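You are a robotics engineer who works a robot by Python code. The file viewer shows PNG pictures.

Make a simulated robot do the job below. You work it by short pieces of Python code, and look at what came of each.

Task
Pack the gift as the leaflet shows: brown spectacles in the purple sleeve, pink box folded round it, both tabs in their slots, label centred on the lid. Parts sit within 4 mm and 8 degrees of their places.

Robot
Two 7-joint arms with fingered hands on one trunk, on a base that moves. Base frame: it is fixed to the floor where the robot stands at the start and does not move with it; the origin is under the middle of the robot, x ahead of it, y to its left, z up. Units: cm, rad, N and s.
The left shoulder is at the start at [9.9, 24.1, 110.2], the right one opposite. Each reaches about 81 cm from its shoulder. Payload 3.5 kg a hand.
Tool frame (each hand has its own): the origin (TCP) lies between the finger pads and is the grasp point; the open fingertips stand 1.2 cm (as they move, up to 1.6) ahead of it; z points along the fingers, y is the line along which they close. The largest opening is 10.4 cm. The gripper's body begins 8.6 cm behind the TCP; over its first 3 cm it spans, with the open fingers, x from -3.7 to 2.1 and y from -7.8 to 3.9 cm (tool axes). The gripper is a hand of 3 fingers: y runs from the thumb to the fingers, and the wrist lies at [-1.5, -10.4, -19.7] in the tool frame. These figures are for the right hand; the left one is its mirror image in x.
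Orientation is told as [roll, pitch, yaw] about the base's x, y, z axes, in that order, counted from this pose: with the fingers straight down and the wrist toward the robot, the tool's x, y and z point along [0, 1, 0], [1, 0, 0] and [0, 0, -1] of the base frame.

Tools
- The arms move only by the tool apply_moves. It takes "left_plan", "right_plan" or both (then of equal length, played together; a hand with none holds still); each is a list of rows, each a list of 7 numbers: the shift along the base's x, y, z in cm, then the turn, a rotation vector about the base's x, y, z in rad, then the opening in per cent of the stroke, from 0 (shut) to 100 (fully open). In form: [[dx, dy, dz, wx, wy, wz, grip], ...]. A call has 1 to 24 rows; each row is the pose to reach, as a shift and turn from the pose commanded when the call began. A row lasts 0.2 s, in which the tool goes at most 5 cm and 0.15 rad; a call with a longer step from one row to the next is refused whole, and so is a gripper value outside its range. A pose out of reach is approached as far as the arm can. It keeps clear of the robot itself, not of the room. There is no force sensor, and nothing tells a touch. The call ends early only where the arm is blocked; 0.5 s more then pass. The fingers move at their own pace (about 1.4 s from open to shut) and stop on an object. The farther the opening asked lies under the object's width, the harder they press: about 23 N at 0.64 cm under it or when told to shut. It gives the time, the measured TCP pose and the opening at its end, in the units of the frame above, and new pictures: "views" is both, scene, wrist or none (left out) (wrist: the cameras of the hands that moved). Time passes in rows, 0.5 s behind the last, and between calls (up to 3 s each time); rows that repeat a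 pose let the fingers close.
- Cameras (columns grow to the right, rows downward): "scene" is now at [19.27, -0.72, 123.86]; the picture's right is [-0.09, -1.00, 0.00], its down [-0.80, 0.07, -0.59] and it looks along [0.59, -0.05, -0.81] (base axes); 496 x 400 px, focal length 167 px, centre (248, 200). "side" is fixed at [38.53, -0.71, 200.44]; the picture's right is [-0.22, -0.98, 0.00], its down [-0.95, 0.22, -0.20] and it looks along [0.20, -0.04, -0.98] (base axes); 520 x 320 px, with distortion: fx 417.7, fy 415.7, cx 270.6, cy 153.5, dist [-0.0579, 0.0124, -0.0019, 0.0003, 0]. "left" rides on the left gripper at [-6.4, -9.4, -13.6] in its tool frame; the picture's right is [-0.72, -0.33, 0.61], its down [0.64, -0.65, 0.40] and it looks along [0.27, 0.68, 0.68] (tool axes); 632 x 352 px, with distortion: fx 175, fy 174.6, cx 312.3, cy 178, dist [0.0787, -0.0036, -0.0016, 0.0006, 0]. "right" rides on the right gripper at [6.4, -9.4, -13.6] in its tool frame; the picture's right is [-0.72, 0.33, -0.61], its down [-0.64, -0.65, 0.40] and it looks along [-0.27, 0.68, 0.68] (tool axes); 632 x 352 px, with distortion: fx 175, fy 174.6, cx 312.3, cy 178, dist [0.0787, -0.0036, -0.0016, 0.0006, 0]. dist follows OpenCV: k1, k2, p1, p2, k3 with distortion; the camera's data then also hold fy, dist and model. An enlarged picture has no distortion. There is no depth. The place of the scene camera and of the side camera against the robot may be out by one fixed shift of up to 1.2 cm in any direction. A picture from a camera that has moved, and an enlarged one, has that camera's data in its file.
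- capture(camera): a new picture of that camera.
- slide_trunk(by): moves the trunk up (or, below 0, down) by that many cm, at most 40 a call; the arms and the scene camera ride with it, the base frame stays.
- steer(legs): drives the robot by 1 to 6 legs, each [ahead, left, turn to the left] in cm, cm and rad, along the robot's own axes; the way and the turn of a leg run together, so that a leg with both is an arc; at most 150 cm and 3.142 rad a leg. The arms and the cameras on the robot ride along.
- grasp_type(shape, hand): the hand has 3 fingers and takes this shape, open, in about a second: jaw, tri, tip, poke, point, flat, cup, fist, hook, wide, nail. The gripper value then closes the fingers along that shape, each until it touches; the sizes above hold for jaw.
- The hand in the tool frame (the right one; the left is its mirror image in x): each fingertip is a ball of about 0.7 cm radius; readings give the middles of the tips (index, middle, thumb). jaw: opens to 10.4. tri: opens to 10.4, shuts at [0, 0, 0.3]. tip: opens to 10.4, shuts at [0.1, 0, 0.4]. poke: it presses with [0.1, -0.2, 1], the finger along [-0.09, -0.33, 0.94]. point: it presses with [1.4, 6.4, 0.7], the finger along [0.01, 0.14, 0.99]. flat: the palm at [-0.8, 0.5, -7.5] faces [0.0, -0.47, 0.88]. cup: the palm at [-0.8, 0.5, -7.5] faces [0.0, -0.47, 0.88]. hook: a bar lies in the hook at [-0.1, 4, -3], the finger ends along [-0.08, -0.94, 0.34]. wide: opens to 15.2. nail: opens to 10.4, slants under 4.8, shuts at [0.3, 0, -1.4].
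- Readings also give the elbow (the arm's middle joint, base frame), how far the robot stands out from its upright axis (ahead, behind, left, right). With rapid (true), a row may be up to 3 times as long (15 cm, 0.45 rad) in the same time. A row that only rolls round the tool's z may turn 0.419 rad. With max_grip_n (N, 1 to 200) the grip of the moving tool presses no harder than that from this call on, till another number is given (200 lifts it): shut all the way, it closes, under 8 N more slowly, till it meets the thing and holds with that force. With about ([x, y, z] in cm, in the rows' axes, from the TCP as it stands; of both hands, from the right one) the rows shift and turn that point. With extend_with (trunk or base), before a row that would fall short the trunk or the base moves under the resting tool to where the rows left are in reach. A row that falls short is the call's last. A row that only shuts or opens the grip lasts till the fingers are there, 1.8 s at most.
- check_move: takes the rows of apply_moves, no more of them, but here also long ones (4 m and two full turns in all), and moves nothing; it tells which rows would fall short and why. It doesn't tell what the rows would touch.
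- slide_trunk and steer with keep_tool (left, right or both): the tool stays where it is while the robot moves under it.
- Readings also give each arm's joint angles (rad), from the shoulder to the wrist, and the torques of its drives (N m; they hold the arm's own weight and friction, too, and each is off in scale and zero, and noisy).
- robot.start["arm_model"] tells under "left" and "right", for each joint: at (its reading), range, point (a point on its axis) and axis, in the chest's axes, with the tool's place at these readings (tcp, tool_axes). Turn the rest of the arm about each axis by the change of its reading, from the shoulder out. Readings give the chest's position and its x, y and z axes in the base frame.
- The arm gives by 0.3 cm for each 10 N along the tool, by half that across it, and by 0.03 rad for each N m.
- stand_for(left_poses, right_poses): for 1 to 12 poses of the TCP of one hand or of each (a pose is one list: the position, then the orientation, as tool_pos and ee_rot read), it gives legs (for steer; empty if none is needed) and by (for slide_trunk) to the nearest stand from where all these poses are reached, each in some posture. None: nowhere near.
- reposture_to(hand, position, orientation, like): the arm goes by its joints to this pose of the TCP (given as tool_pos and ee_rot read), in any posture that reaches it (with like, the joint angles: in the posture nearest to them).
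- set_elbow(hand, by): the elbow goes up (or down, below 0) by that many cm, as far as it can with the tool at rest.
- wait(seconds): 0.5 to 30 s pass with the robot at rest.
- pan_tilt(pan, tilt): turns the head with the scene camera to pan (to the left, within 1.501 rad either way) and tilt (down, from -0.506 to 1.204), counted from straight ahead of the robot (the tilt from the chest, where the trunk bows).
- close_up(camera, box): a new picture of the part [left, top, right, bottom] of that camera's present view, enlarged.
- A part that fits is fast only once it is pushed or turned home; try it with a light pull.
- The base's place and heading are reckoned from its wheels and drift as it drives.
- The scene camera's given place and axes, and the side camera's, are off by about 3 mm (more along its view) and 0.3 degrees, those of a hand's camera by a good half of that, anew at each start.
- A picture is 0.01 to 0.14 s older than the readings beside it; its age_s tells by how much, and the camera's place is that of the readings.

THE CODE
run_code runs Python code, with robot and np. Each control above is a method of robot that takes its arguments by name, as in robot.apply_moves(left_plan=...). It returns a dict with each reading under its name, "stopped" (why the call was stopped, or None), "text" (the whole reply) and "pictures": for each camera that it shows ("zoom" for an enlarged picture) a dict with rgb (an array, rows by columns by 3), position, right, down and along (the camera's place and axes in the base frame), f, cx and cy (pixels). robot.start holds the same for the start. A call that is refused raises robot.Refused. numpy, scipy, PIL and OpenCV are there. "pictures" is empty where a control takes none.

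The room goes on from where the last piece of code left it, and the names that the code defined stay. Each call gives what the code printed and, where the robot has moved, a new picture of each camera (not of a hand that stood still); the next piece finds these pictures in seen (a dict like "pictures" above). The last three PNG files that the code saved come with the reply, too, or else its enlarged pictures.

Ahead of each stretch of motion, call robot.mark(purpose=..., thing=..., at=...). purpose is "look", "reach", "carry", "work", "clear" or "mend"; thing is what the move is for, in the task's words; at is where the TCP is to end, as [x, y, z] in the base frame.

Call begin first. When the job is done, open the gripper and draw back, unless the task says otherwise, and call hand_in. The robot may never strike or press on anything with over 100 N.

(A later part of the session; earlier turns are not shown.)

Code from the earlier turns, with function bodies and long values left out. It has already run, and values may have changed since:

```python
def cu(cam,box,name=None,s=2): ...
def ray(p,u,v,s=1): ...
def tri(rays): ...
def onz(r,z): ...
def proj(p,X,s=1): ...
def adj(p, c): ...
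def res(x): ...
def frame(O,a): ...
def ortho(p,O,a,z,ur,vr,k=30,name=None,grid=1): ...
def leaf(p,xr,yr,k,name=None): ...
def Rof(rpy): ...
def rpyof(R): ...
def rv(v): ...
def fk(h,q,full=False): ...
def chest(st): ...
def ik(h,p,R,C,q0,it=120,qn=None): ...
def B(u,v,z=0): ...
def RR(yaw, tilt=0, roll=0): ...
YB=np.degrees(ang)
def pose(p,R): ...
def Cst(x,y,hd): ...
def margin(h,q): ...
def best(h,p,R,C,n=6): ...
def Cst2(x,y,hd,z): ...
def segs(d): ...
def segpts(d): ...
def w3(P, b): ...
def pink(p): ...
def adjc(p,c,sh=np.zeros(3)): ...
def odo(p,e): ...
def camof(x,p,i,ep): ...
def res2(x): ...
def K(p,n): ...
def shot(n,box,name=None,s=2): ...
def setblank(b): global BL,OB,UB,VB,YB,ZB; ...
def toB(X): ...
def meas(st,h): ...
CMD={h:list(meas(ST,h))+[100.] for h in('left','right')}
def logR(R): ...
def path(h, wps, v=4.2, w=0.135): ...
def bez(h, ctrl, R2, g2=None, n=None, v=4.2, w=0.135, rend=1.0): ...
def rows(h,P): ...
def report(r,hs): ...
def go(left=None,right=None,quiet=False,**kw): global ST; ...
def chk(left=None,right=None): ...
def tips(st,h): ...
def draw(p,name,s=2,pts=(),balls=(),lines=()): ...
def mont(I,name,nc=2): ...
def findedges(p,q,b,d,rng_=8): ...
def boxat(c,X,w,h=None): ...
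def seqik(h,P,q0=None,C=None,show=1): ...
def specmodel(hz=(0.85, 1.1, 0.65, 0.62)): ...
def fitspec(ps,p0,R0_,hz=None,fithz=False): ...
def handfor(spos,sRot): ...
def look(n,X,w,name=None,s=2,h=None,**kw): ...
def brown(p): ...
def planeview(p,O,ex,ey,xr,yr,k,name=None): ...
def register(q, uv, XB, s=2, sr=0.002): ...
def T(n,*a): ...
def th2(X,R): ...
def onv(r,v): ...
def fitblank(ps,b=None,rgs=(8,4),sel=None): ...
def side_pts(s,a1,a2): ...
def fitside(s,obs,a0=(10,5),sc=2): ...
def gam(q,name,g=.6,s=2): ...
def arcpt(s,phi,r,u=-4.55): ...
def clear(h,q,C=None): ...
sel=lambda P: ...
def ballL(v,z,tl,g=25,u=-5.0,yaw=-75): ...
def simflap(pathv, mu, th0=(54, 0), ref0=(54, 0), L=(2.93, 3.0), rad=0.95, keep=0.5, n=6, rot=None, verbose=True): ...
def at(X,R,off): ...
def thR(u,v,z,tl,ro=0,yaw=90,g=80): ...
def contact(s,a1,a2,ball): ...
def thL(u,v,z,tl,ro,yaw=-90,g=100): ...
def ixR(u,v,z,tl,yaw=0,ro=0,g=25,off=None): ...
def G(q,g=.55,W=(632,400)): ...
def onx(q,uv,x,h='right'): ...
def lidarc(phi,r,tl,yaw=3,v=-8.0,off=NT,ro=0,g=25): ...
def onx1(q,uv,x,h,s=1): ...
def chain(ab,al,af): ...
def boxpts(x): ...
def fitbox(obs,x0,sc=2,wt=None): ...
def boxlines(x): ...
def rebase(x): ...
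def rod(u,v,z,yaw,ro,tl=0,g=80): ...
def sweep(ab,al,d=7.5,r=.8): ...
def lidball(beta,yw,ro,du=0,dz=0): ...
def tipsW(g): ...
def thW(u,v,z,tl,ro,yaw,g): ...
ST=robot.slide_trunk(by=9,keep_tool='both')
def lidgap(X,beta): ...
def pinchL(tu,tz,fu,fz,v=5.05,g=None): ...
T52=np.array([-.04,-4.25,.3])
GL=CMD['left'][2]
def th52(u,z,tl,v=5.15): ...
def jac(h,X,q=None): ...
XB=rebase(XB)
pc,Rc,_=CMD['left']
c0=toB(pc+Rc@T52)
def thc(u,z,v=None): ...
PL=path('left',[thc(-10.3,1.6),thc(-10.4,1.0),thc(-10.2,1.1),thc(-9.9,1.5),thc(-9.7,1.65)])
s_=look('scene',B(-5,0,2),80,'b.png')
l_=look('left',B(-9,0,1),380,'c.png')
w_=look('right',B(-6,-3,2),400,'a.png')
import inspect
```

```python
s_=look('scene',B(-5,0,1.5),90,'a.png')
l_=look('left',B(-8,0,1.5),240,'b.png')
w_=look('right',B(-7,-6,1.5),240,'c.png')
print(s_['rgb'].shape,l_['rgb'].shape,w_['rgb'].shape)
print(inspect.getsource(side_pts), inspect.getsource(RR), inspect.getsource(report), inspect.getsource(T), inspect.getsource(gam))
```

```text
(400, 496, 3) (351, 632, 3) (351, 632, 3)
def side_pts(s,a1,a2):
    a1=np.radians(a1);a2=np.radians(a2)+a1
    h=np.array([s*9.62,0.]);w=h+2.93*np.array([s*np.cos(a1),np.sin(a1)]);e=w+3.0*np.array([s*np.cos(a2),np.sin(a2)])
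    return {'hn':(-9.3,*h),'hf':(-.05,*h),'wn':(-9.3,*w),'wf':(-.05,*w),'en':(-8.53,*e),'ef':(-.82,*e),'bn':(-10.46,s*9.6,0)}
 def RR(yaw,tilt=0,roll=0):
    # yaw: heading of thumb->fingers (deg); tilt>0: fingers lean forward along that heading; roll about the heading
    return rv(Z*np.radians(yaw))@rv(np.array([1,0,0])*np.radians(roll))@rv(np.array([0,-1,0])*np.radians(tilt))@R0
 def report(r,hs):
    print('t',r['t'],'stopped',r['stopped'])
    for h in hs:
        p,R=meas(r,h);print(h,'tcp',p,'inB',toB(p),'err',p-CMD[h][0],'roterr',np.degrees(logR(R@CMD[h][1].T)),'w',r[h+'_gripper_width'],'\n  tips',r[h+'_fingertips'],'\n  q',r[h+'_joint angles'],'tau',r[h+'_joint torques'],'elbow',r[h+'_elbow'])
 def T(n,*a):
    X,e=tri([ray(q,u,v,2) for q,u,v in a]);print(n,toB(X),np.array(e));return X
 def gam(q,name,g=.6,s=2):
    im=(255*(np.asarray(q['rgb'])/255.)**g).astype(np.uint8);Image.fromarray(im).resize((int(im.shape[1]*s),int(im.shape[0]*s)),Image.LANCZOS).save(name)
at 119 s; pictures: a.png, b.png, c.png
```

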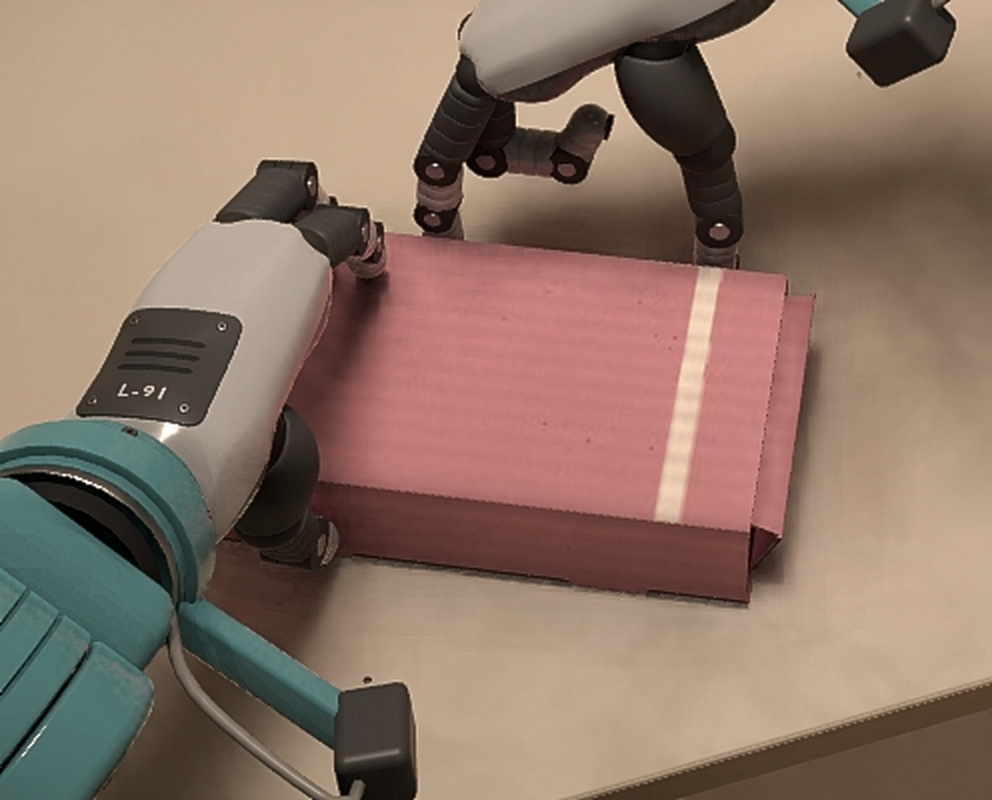

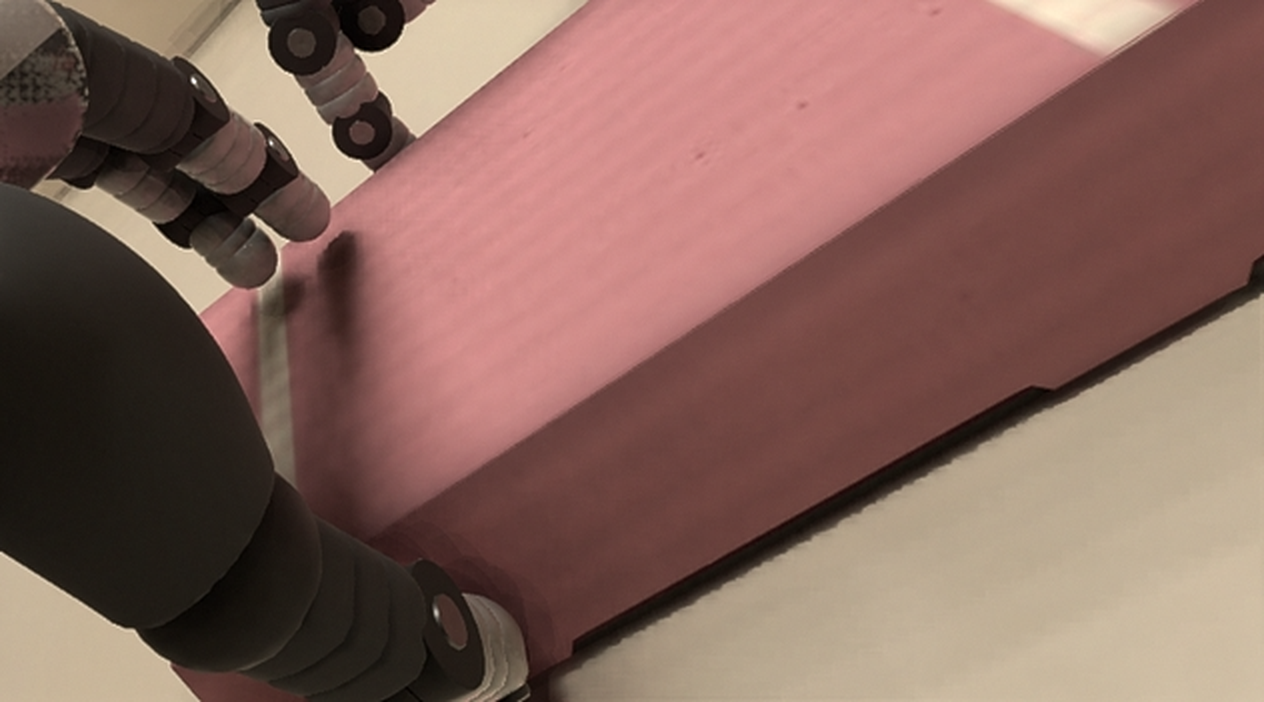

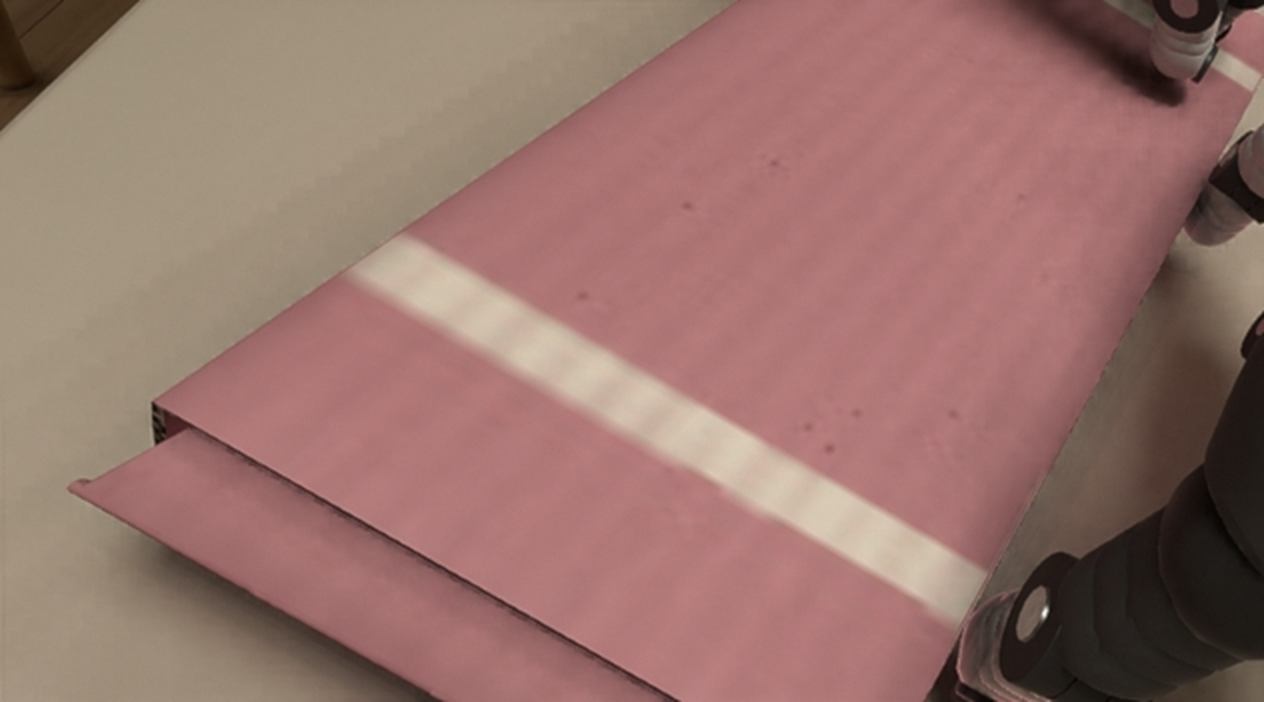

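```python
l2=look('left',B(-10.4,-6.5,.8),80,'b.png')
s2=look('scene',B(-10.4,-6.5,.8),30,'a.png')
d_=look('side',B(-5,0,1.5),90,'c.png')
XB=fitbox([(s_,{'Rtip':(748,602),'Rh2':(750,533),'Rh1':(786,274),'Rwn':(782,538),'Rwf':(815,296)}),(w_,{'Rh2':(154,402),'Rwn':(68,488)})],XB)
print(chain(*XB[3:6]))
gam(l2,'b.png');gam(s2,'a.png')
```

```text
base [-0.23  0.06  0.33] back,lid,front [86.4 94.  68.2] L [90. 90.] R [ 69.5 105. ] cost 3.0
[[  0.     0.  ]
 [  0.2    3.14]
 [ -9.36   3.08]
 [-10.51   0.15]]
at 119 s; pictures: c.png, b.png, a.png
```

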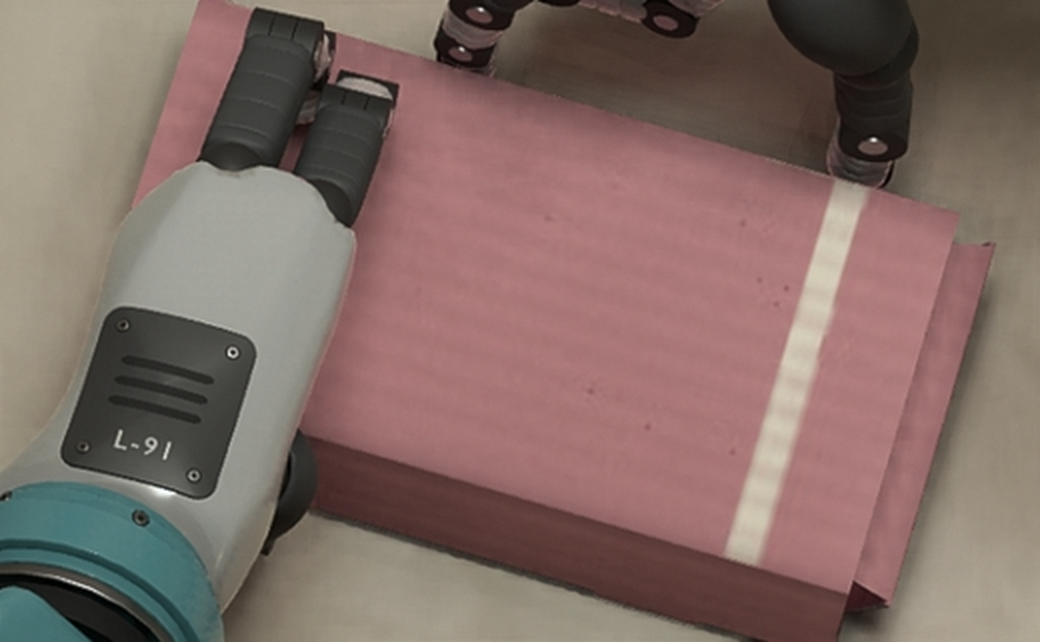

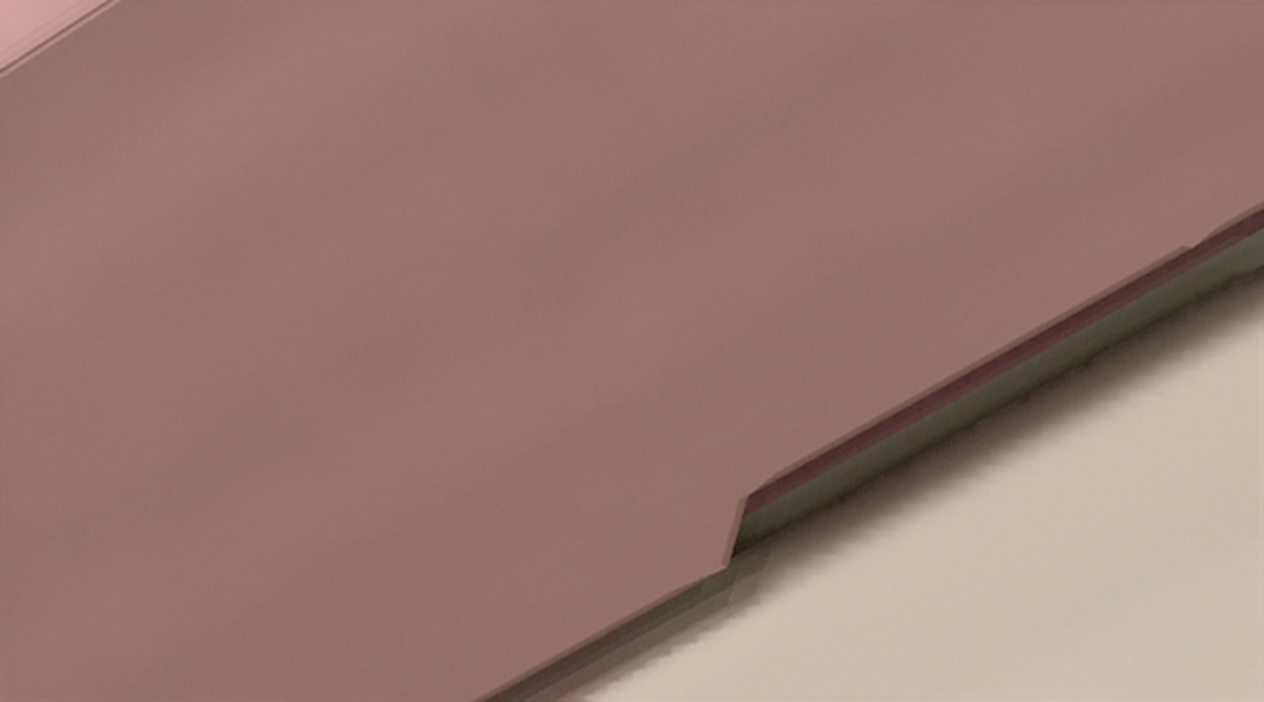

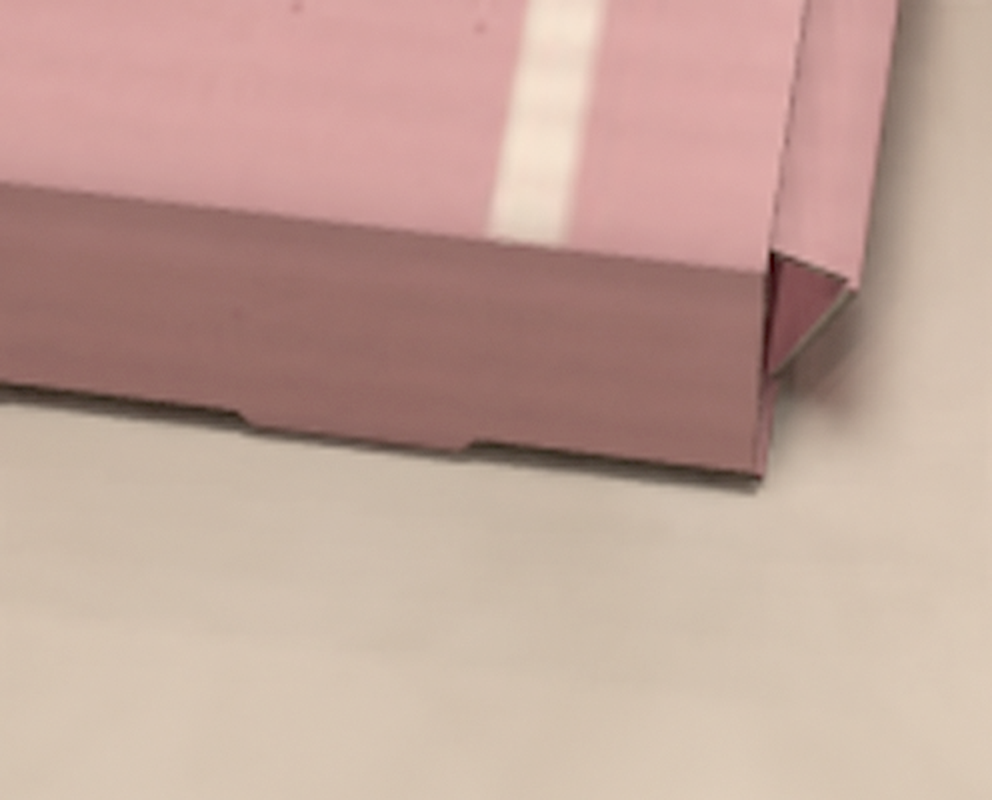

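```python
robot.mark(purpose='work',thing='front wall of the pink box',at=thc(-9.5,2.35)[0].tolist())
r=go(left=path('left',[thc(-9.5,2.35)+(4,)]))
print(toB(tips(ST,'left')),toB(tips(ST,'right')))
s_=look('scene',B(-5,0,1.5),90,'a.png')
l_=look('left',B(-8,0,1.5),240,'b.png')
w_=look('right',B(-7,-6,1.5),240,'c.png')
```

```text
t 120.3 stopped None
left tcp [66.11 -1.32 89.27] inB [-5.95  5.17  4.01] err [-0.23  0.21 -0.14] roterr [ 0.19  0.38 -0.09] w 7.93 
  tips [[-0.62, 4.72, 0.5], [1.17, 4.68, 0.4], [0.07, -4.85, 0.32]] 
  q [0.051, 0.401, -0.62, 2.089, -0.253, -0.97, 0.703] tau [5.14, -0.06, 3.47, 6.73, -0.41, 1.14, -0.01] elbow [37.06, 31.13, 99.72]
[[ -1.34   4.79   5.22]
 [ -1.49   6.58   5.25]
 [-10.38   4.98   2.01]] [[ 0.92  2.94  2.3 ]
 [ 3.28 -2.39  6.9 ]
 [ 1.23 -6.87  2.18]]
at 121 s; pictures: scene, left, side, a.png, b.png, c.png
```

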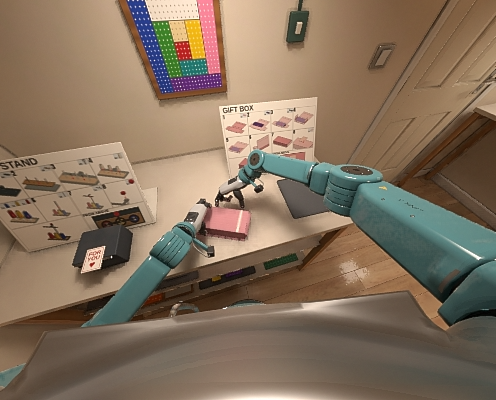

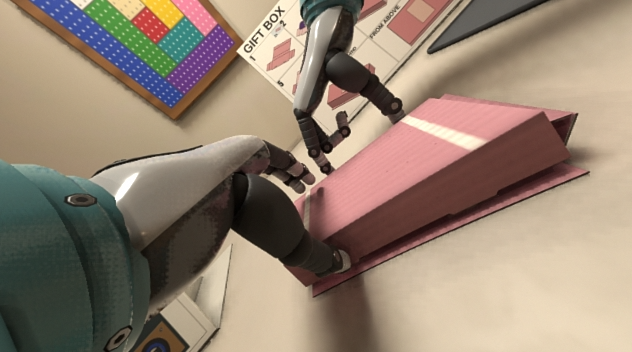

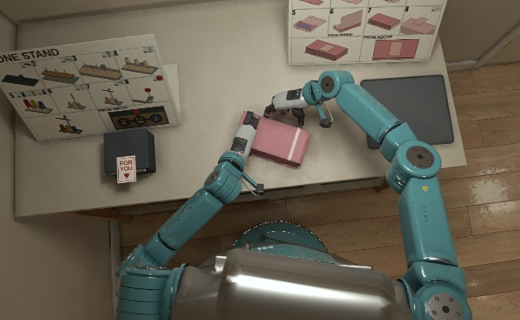

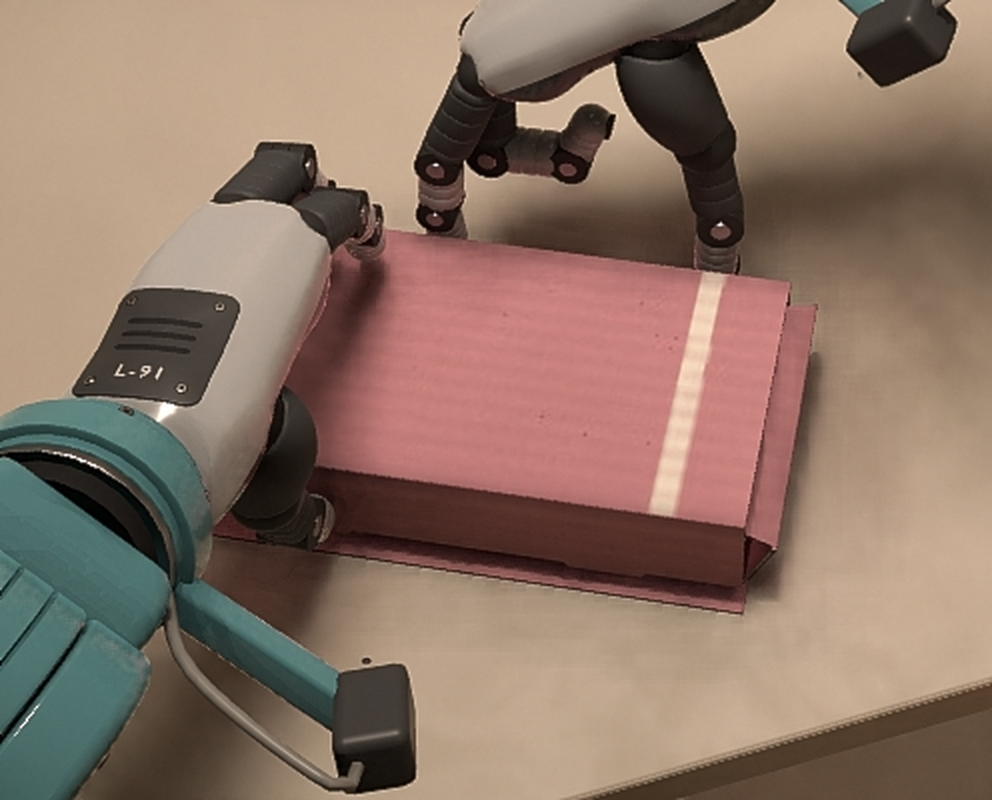

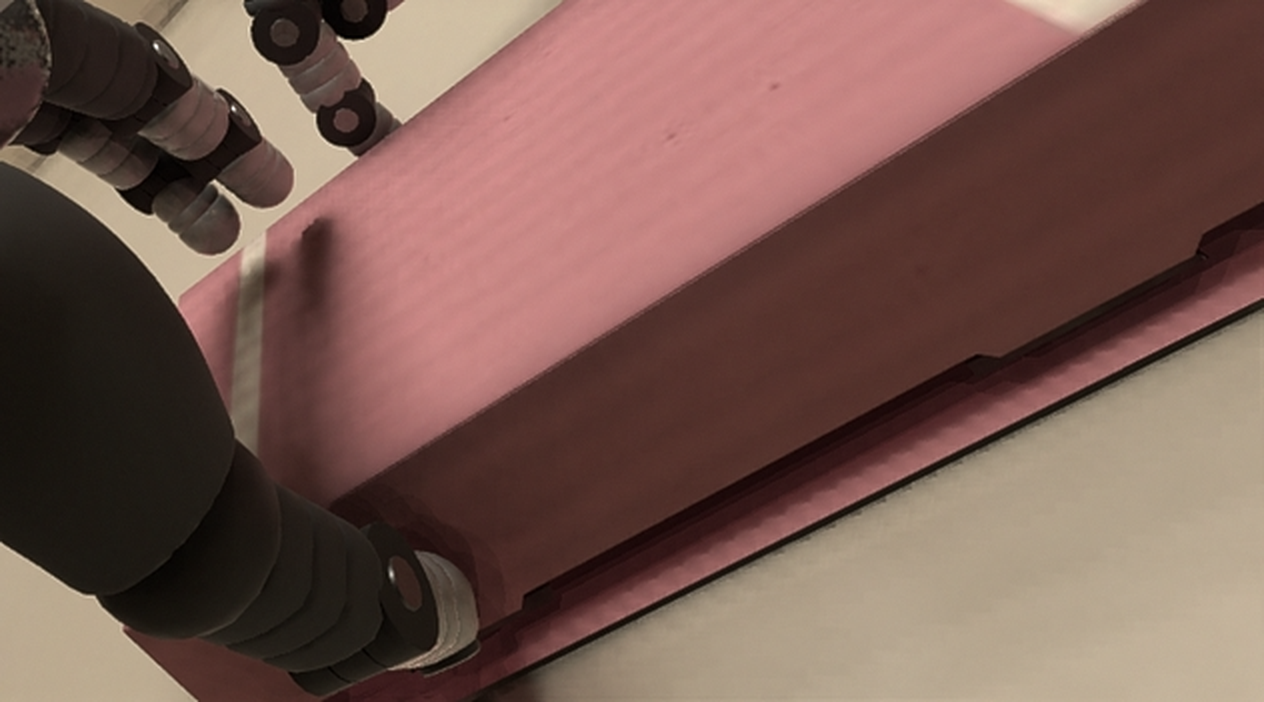

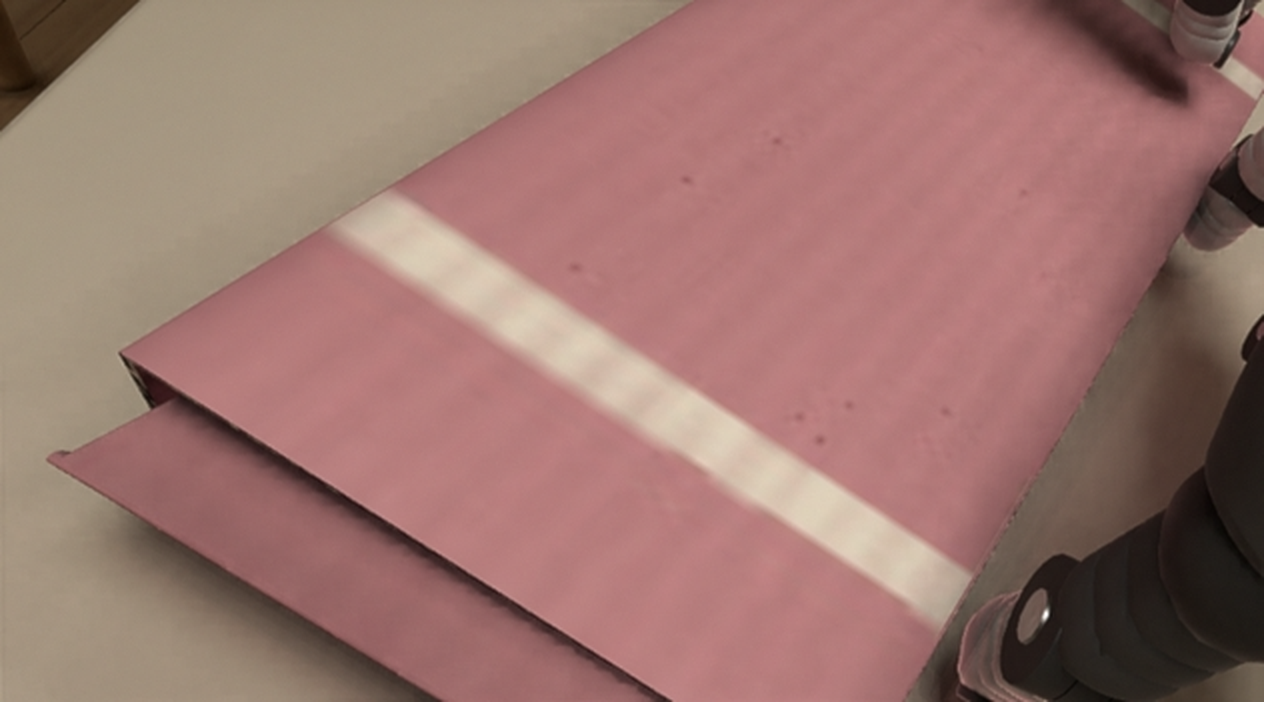

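```python
XB=fitbox([(s_,{'Rtip':(742,584),'Rbn':(743,611),'Rh2':(744,527),'Rh1':(790,282),'Rwn':(777,550),'Rwf':(817,305)}),(w_,{'Rh2':(120,353),'Rwn':(47,459)})],XB)
print(chain(*XB[3:6]))
l2=look('left',B(-10,-6.5,.8),110,'b.png')
l3=look('left',B(-10,5.5,.8),130,'c.png')
s2=look('scene',B(-10.4,-6.5,.8),30,'a.png')
gam(l2,'b.png',.5);gam(s2,'a.png',.5);gam(l3,'c.png',.5)
```

```text
base [-0.33 -0.09 -1.35] back,lid,front [84.  91.5 82.9] L [90. 90.] R [ 69.7 105. ] cost 3.5
[[ 0.    0.  ]
 [ 0.33  3.13]
 [-9.2   3.89]
 [-9.83  0.81]]
at 121 s; pictures: b.png, a.png, c.png
```

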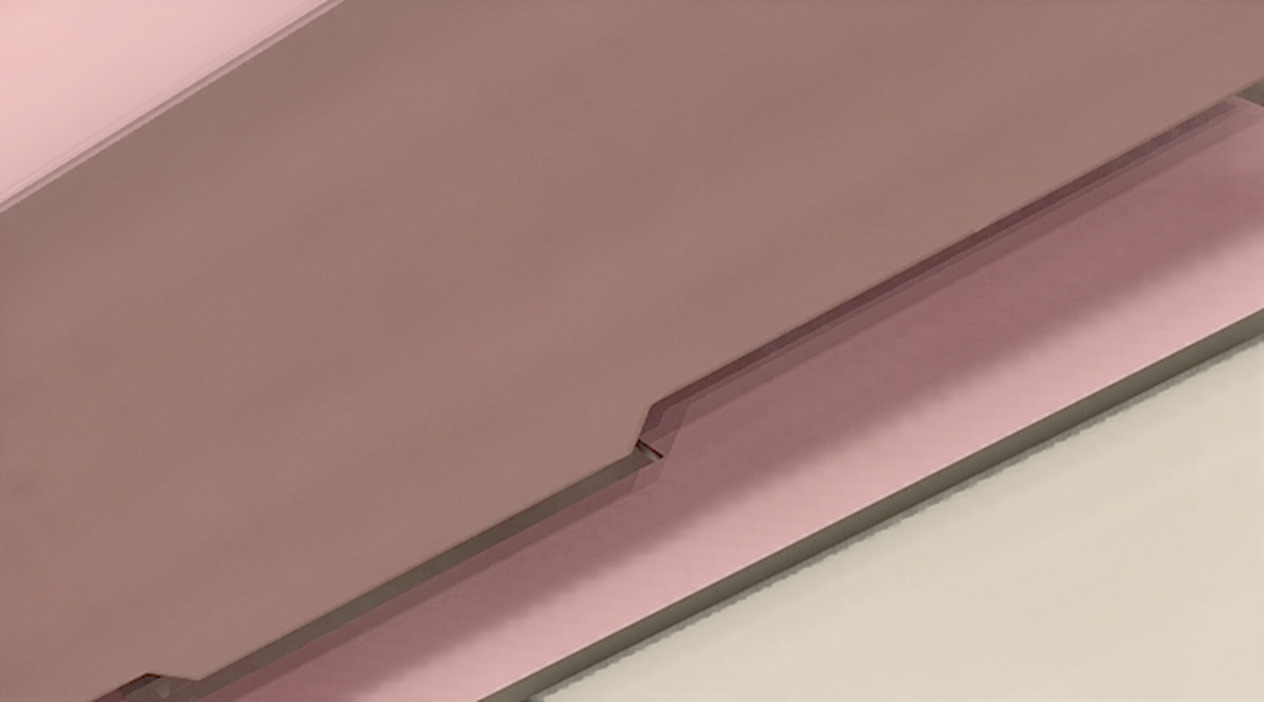

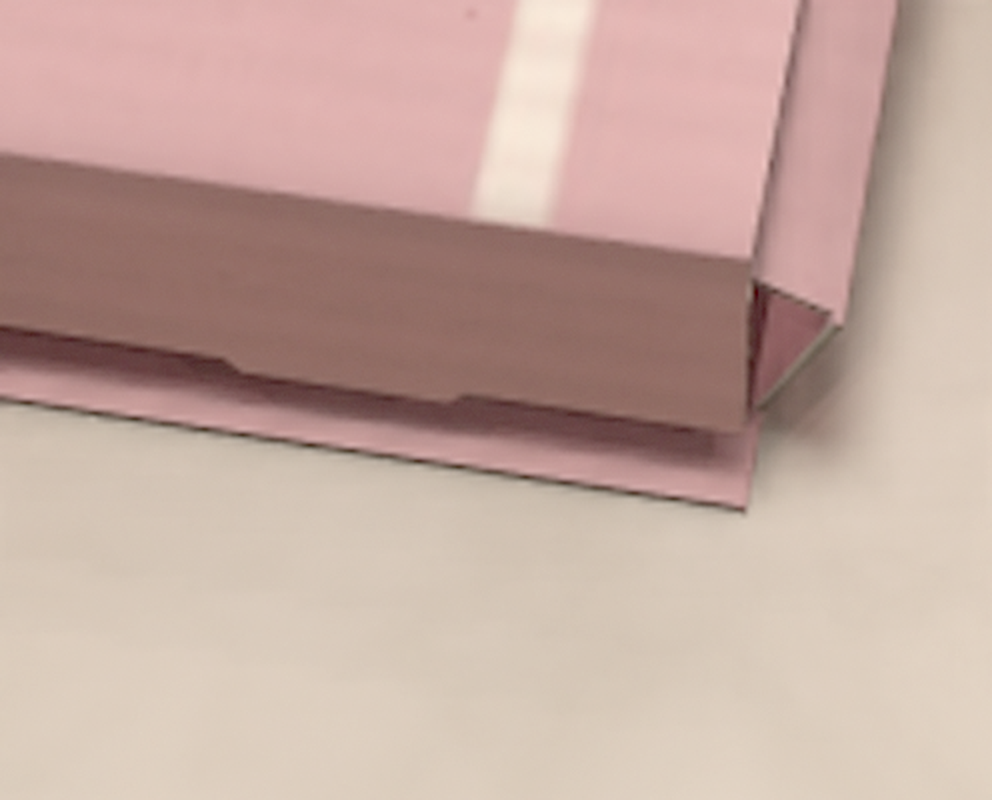

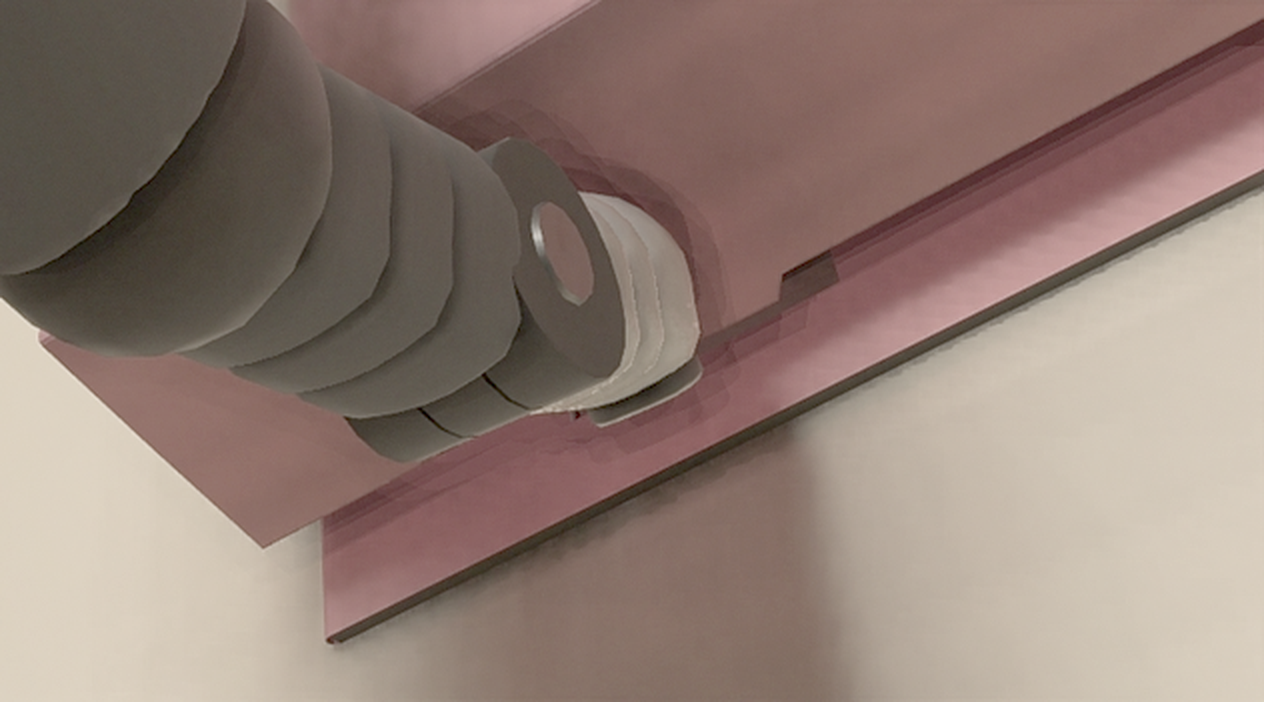

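```python
l4=look('left',B(-10,-9.6,1.5),110,'a.png');gam(l4,'a.png',.5)
XB=fitbox([(s_,{'Rtip':(742,584),'Rbn':(743,611),'Rh2':(744,527),'Rh1':(790,282),'Rwn':(777,550),'Rwf':(817,305)}),(w_,{'Rh2':(120,353),'Rwn':(47,459)}),(l3,{'Lh2':(40,335),'Ltip':(264,548),'Lbn':(328,636),'Ls1':(838,281)}),(l2,{'Rs2':(662,457)})],XB)
print(chain(*XB[3:6]))
draw(l_,'b.png',lines=boxlines(XB));draw(l3,'c.png',lines=boxlines(XB),balls=tips(ST,'left'))
```

```text
base [-0.19 -0.06 -1.55] back,lid,front [83.8 91.5 80.2] L [90. 90.] R [ 69.7 105. ] cost 5.9
[[ 0.    0.  ]
 [ 0.34  3.13]
 [-9.19  3.92]
 [-9.97  0.88]]
at 121 s; pictures: a.png, b.png, c.png
```

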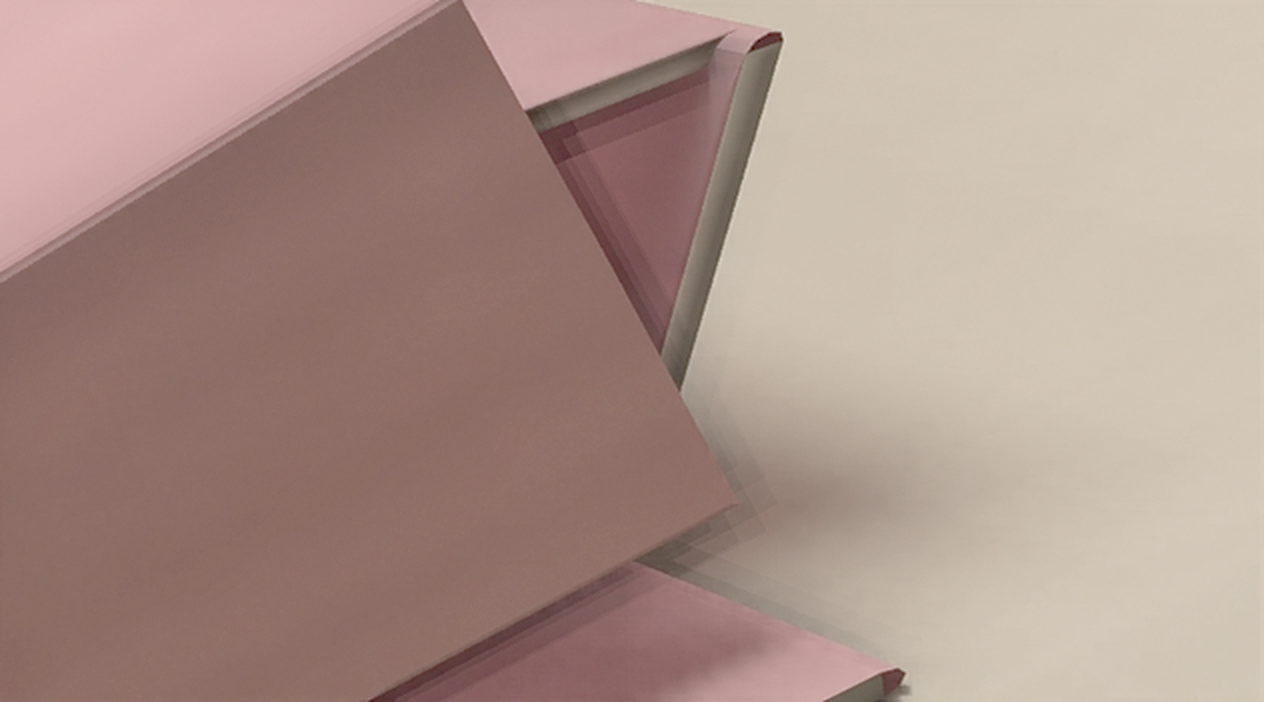

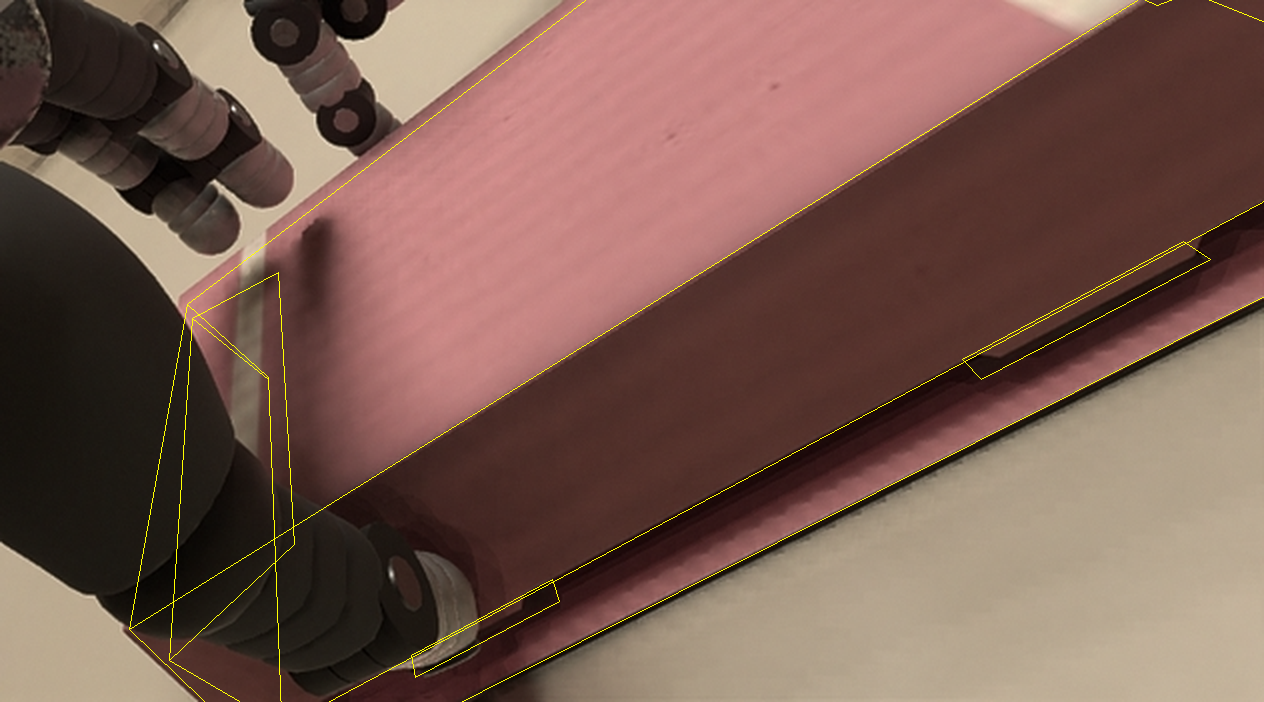

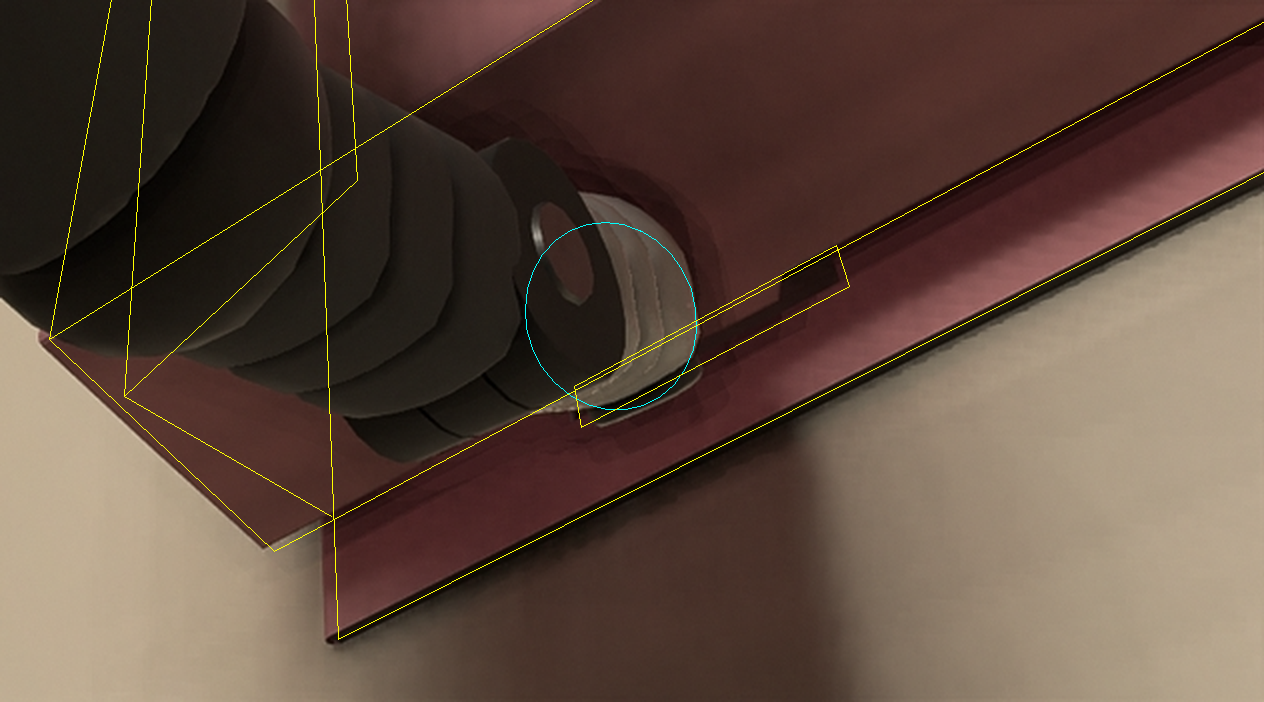

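```python
robot.mark(purpose='work',thing='tabs of the pink box',at=thc(-9.0,1.85)[0].tolist())
r=go(left=path('left',[thc(-9.1,2.25)+(2,),thc(-9.0,1.85)+(2,)]))
print(toB(tips(ST,'left')),toB(tips(ST,'right')))
s_=look('scene',B(-5,0,1.5),90,'a.png')
l2=look('left',B(-10,-7.5,1.5),130,'b.png');gam(l2,'b.png',.5)
l3=look('left',B(-10,5.5,.8),130,'c.png');gam(l3,'c.png',.5)
```

```text
t 121.8 stopped None
left tcp [66.48 -1.56 88.98] inB [-5.51  5.14  3.72] err [-0.3   0.21  0.07] roterr [ 0.28  0.33 -0.11] w 7.73 
  tips [[-0.62, 4.72, 0.5], [1.17, 4.68, 0.4], [0.03, -4.81, 0.35]] 
  q [0.072, 0.405, -0.632, 2.066, -0.25, -0.965, 0.714] tau [4.78, -0.44, 3.72, 6.34, -0.6, 1.24, 0.04] elbow [37.57, 30.79, 99.98]
[[-0.9   4.76  4.93]
 [-1.05  6.55  4.96]
 [-9.89  4.92  1.7 ]] [[ 0.9   2.9   2.45]
 [ 3.28 -2.42  6.93]
 [ 1.24 -6.9   2.21]]
at 122 s; pictures: scene, left, side, a.png, b.png, c.png
```

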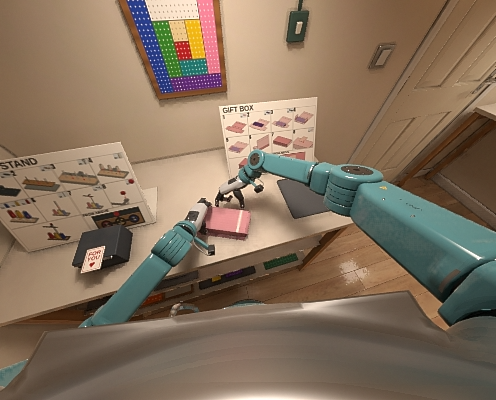

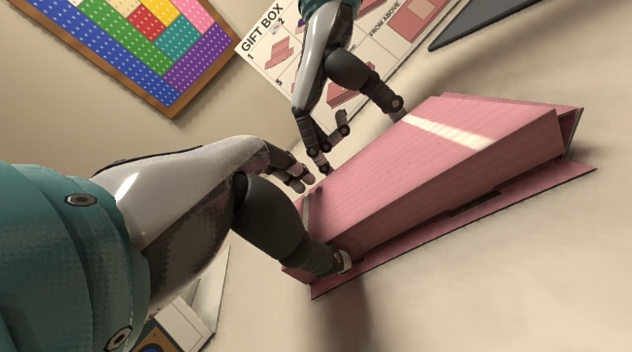

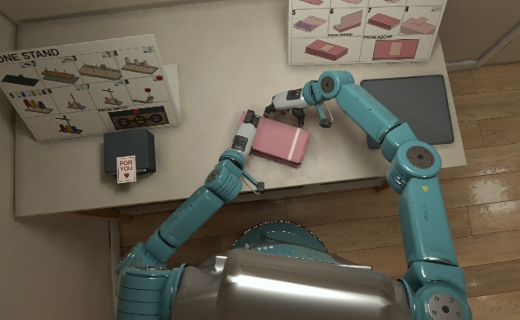

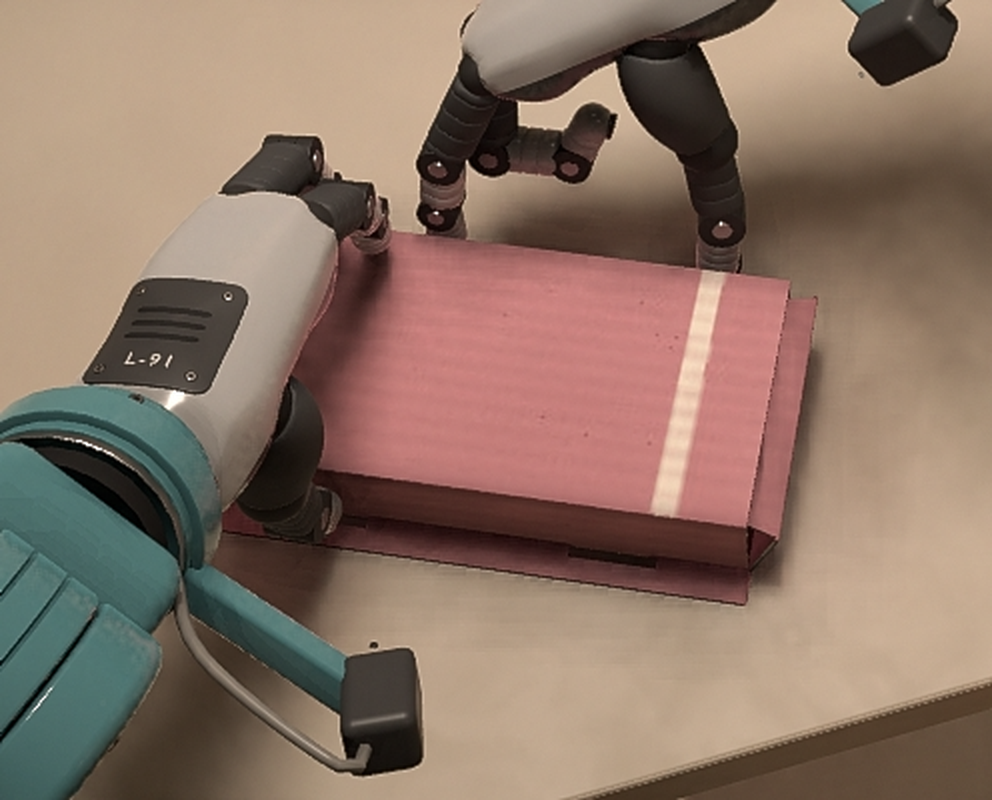

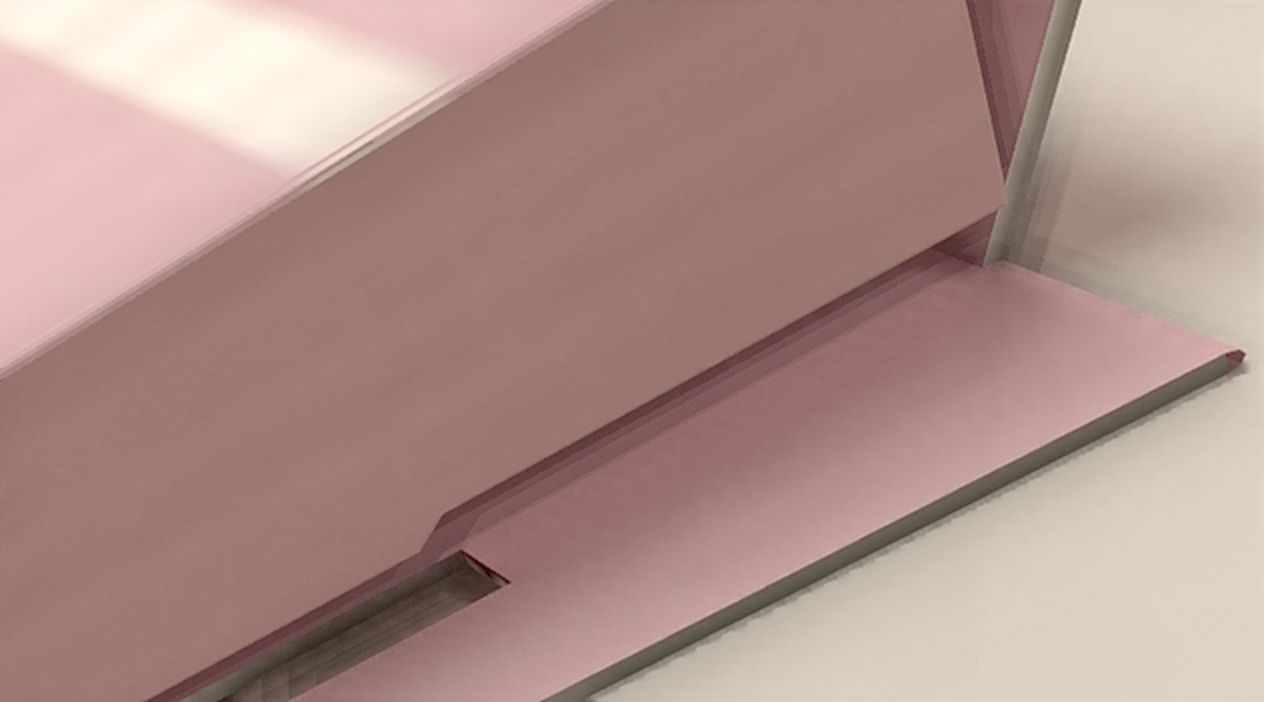

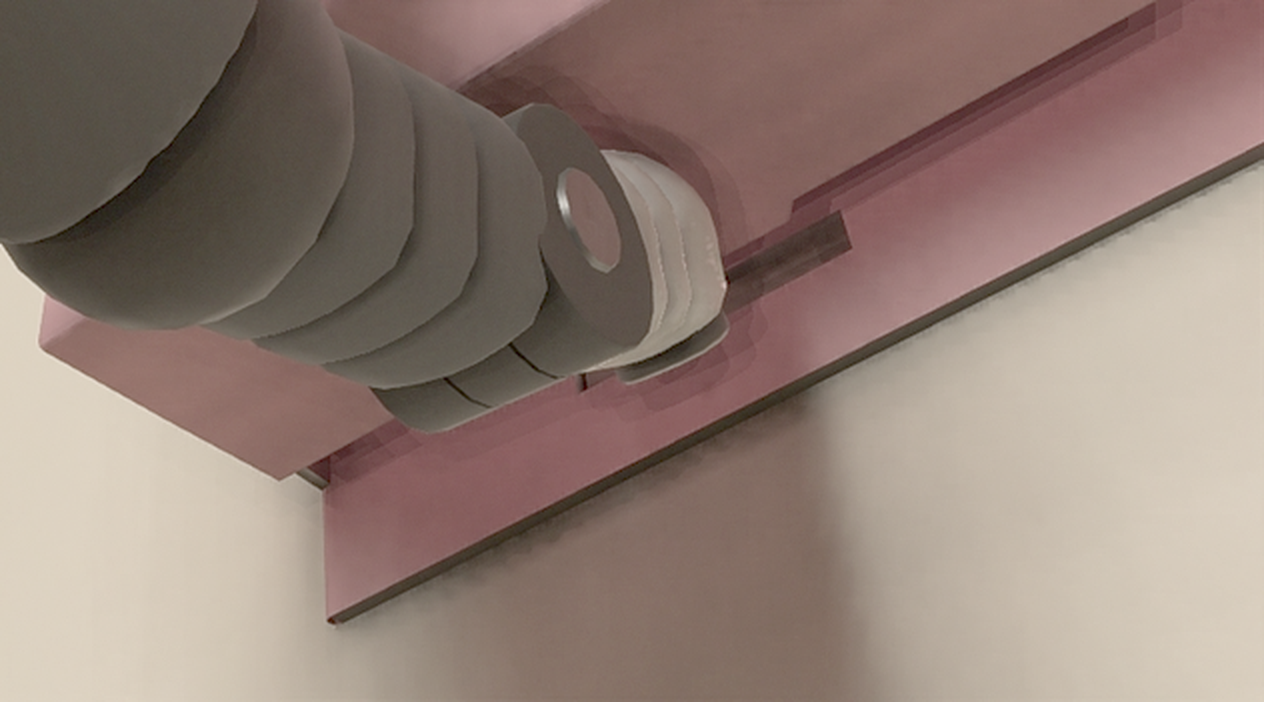

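```python
XB=fitbox([(s_,{'Rtip':(748,569),'Rbn':(746,603),'Rh2':(747,528),'Rh1':(790,280),'Rwn':(778,540),'Rwf':(817,298)}),(l3,{'Lh2':(40,347),'Ltip':(280,480),'Lbn':(328,618),'Ls1':(852,248),'Ls3':(841,210),'Ls2':(582,391)}),(l2,{'Rs2':(510,582),'Rs4':(463,550),'Rtip':(1006,204),'Rbn':(1240,350)})],XB)
print(chain(*XB[3:6]))
draw(l2,'b.png',lines=boxlines(XB));draw(l3,'c.png',lines=boxlines(XB),balls=tips(ST,'left'))
```

```text
base [-0.01 -0.13 -1.44] back,lid,front [88.8 87.5 94.1] L [90. 90.] R [ 71.8 105. ] cost 14.6
[[ 0.    0.  ]
 [ 0.07  3.15]
 [-9.47  3.76]
 [-9.45  0.62]]
at 122 s; pictures: b.png, c.png
```

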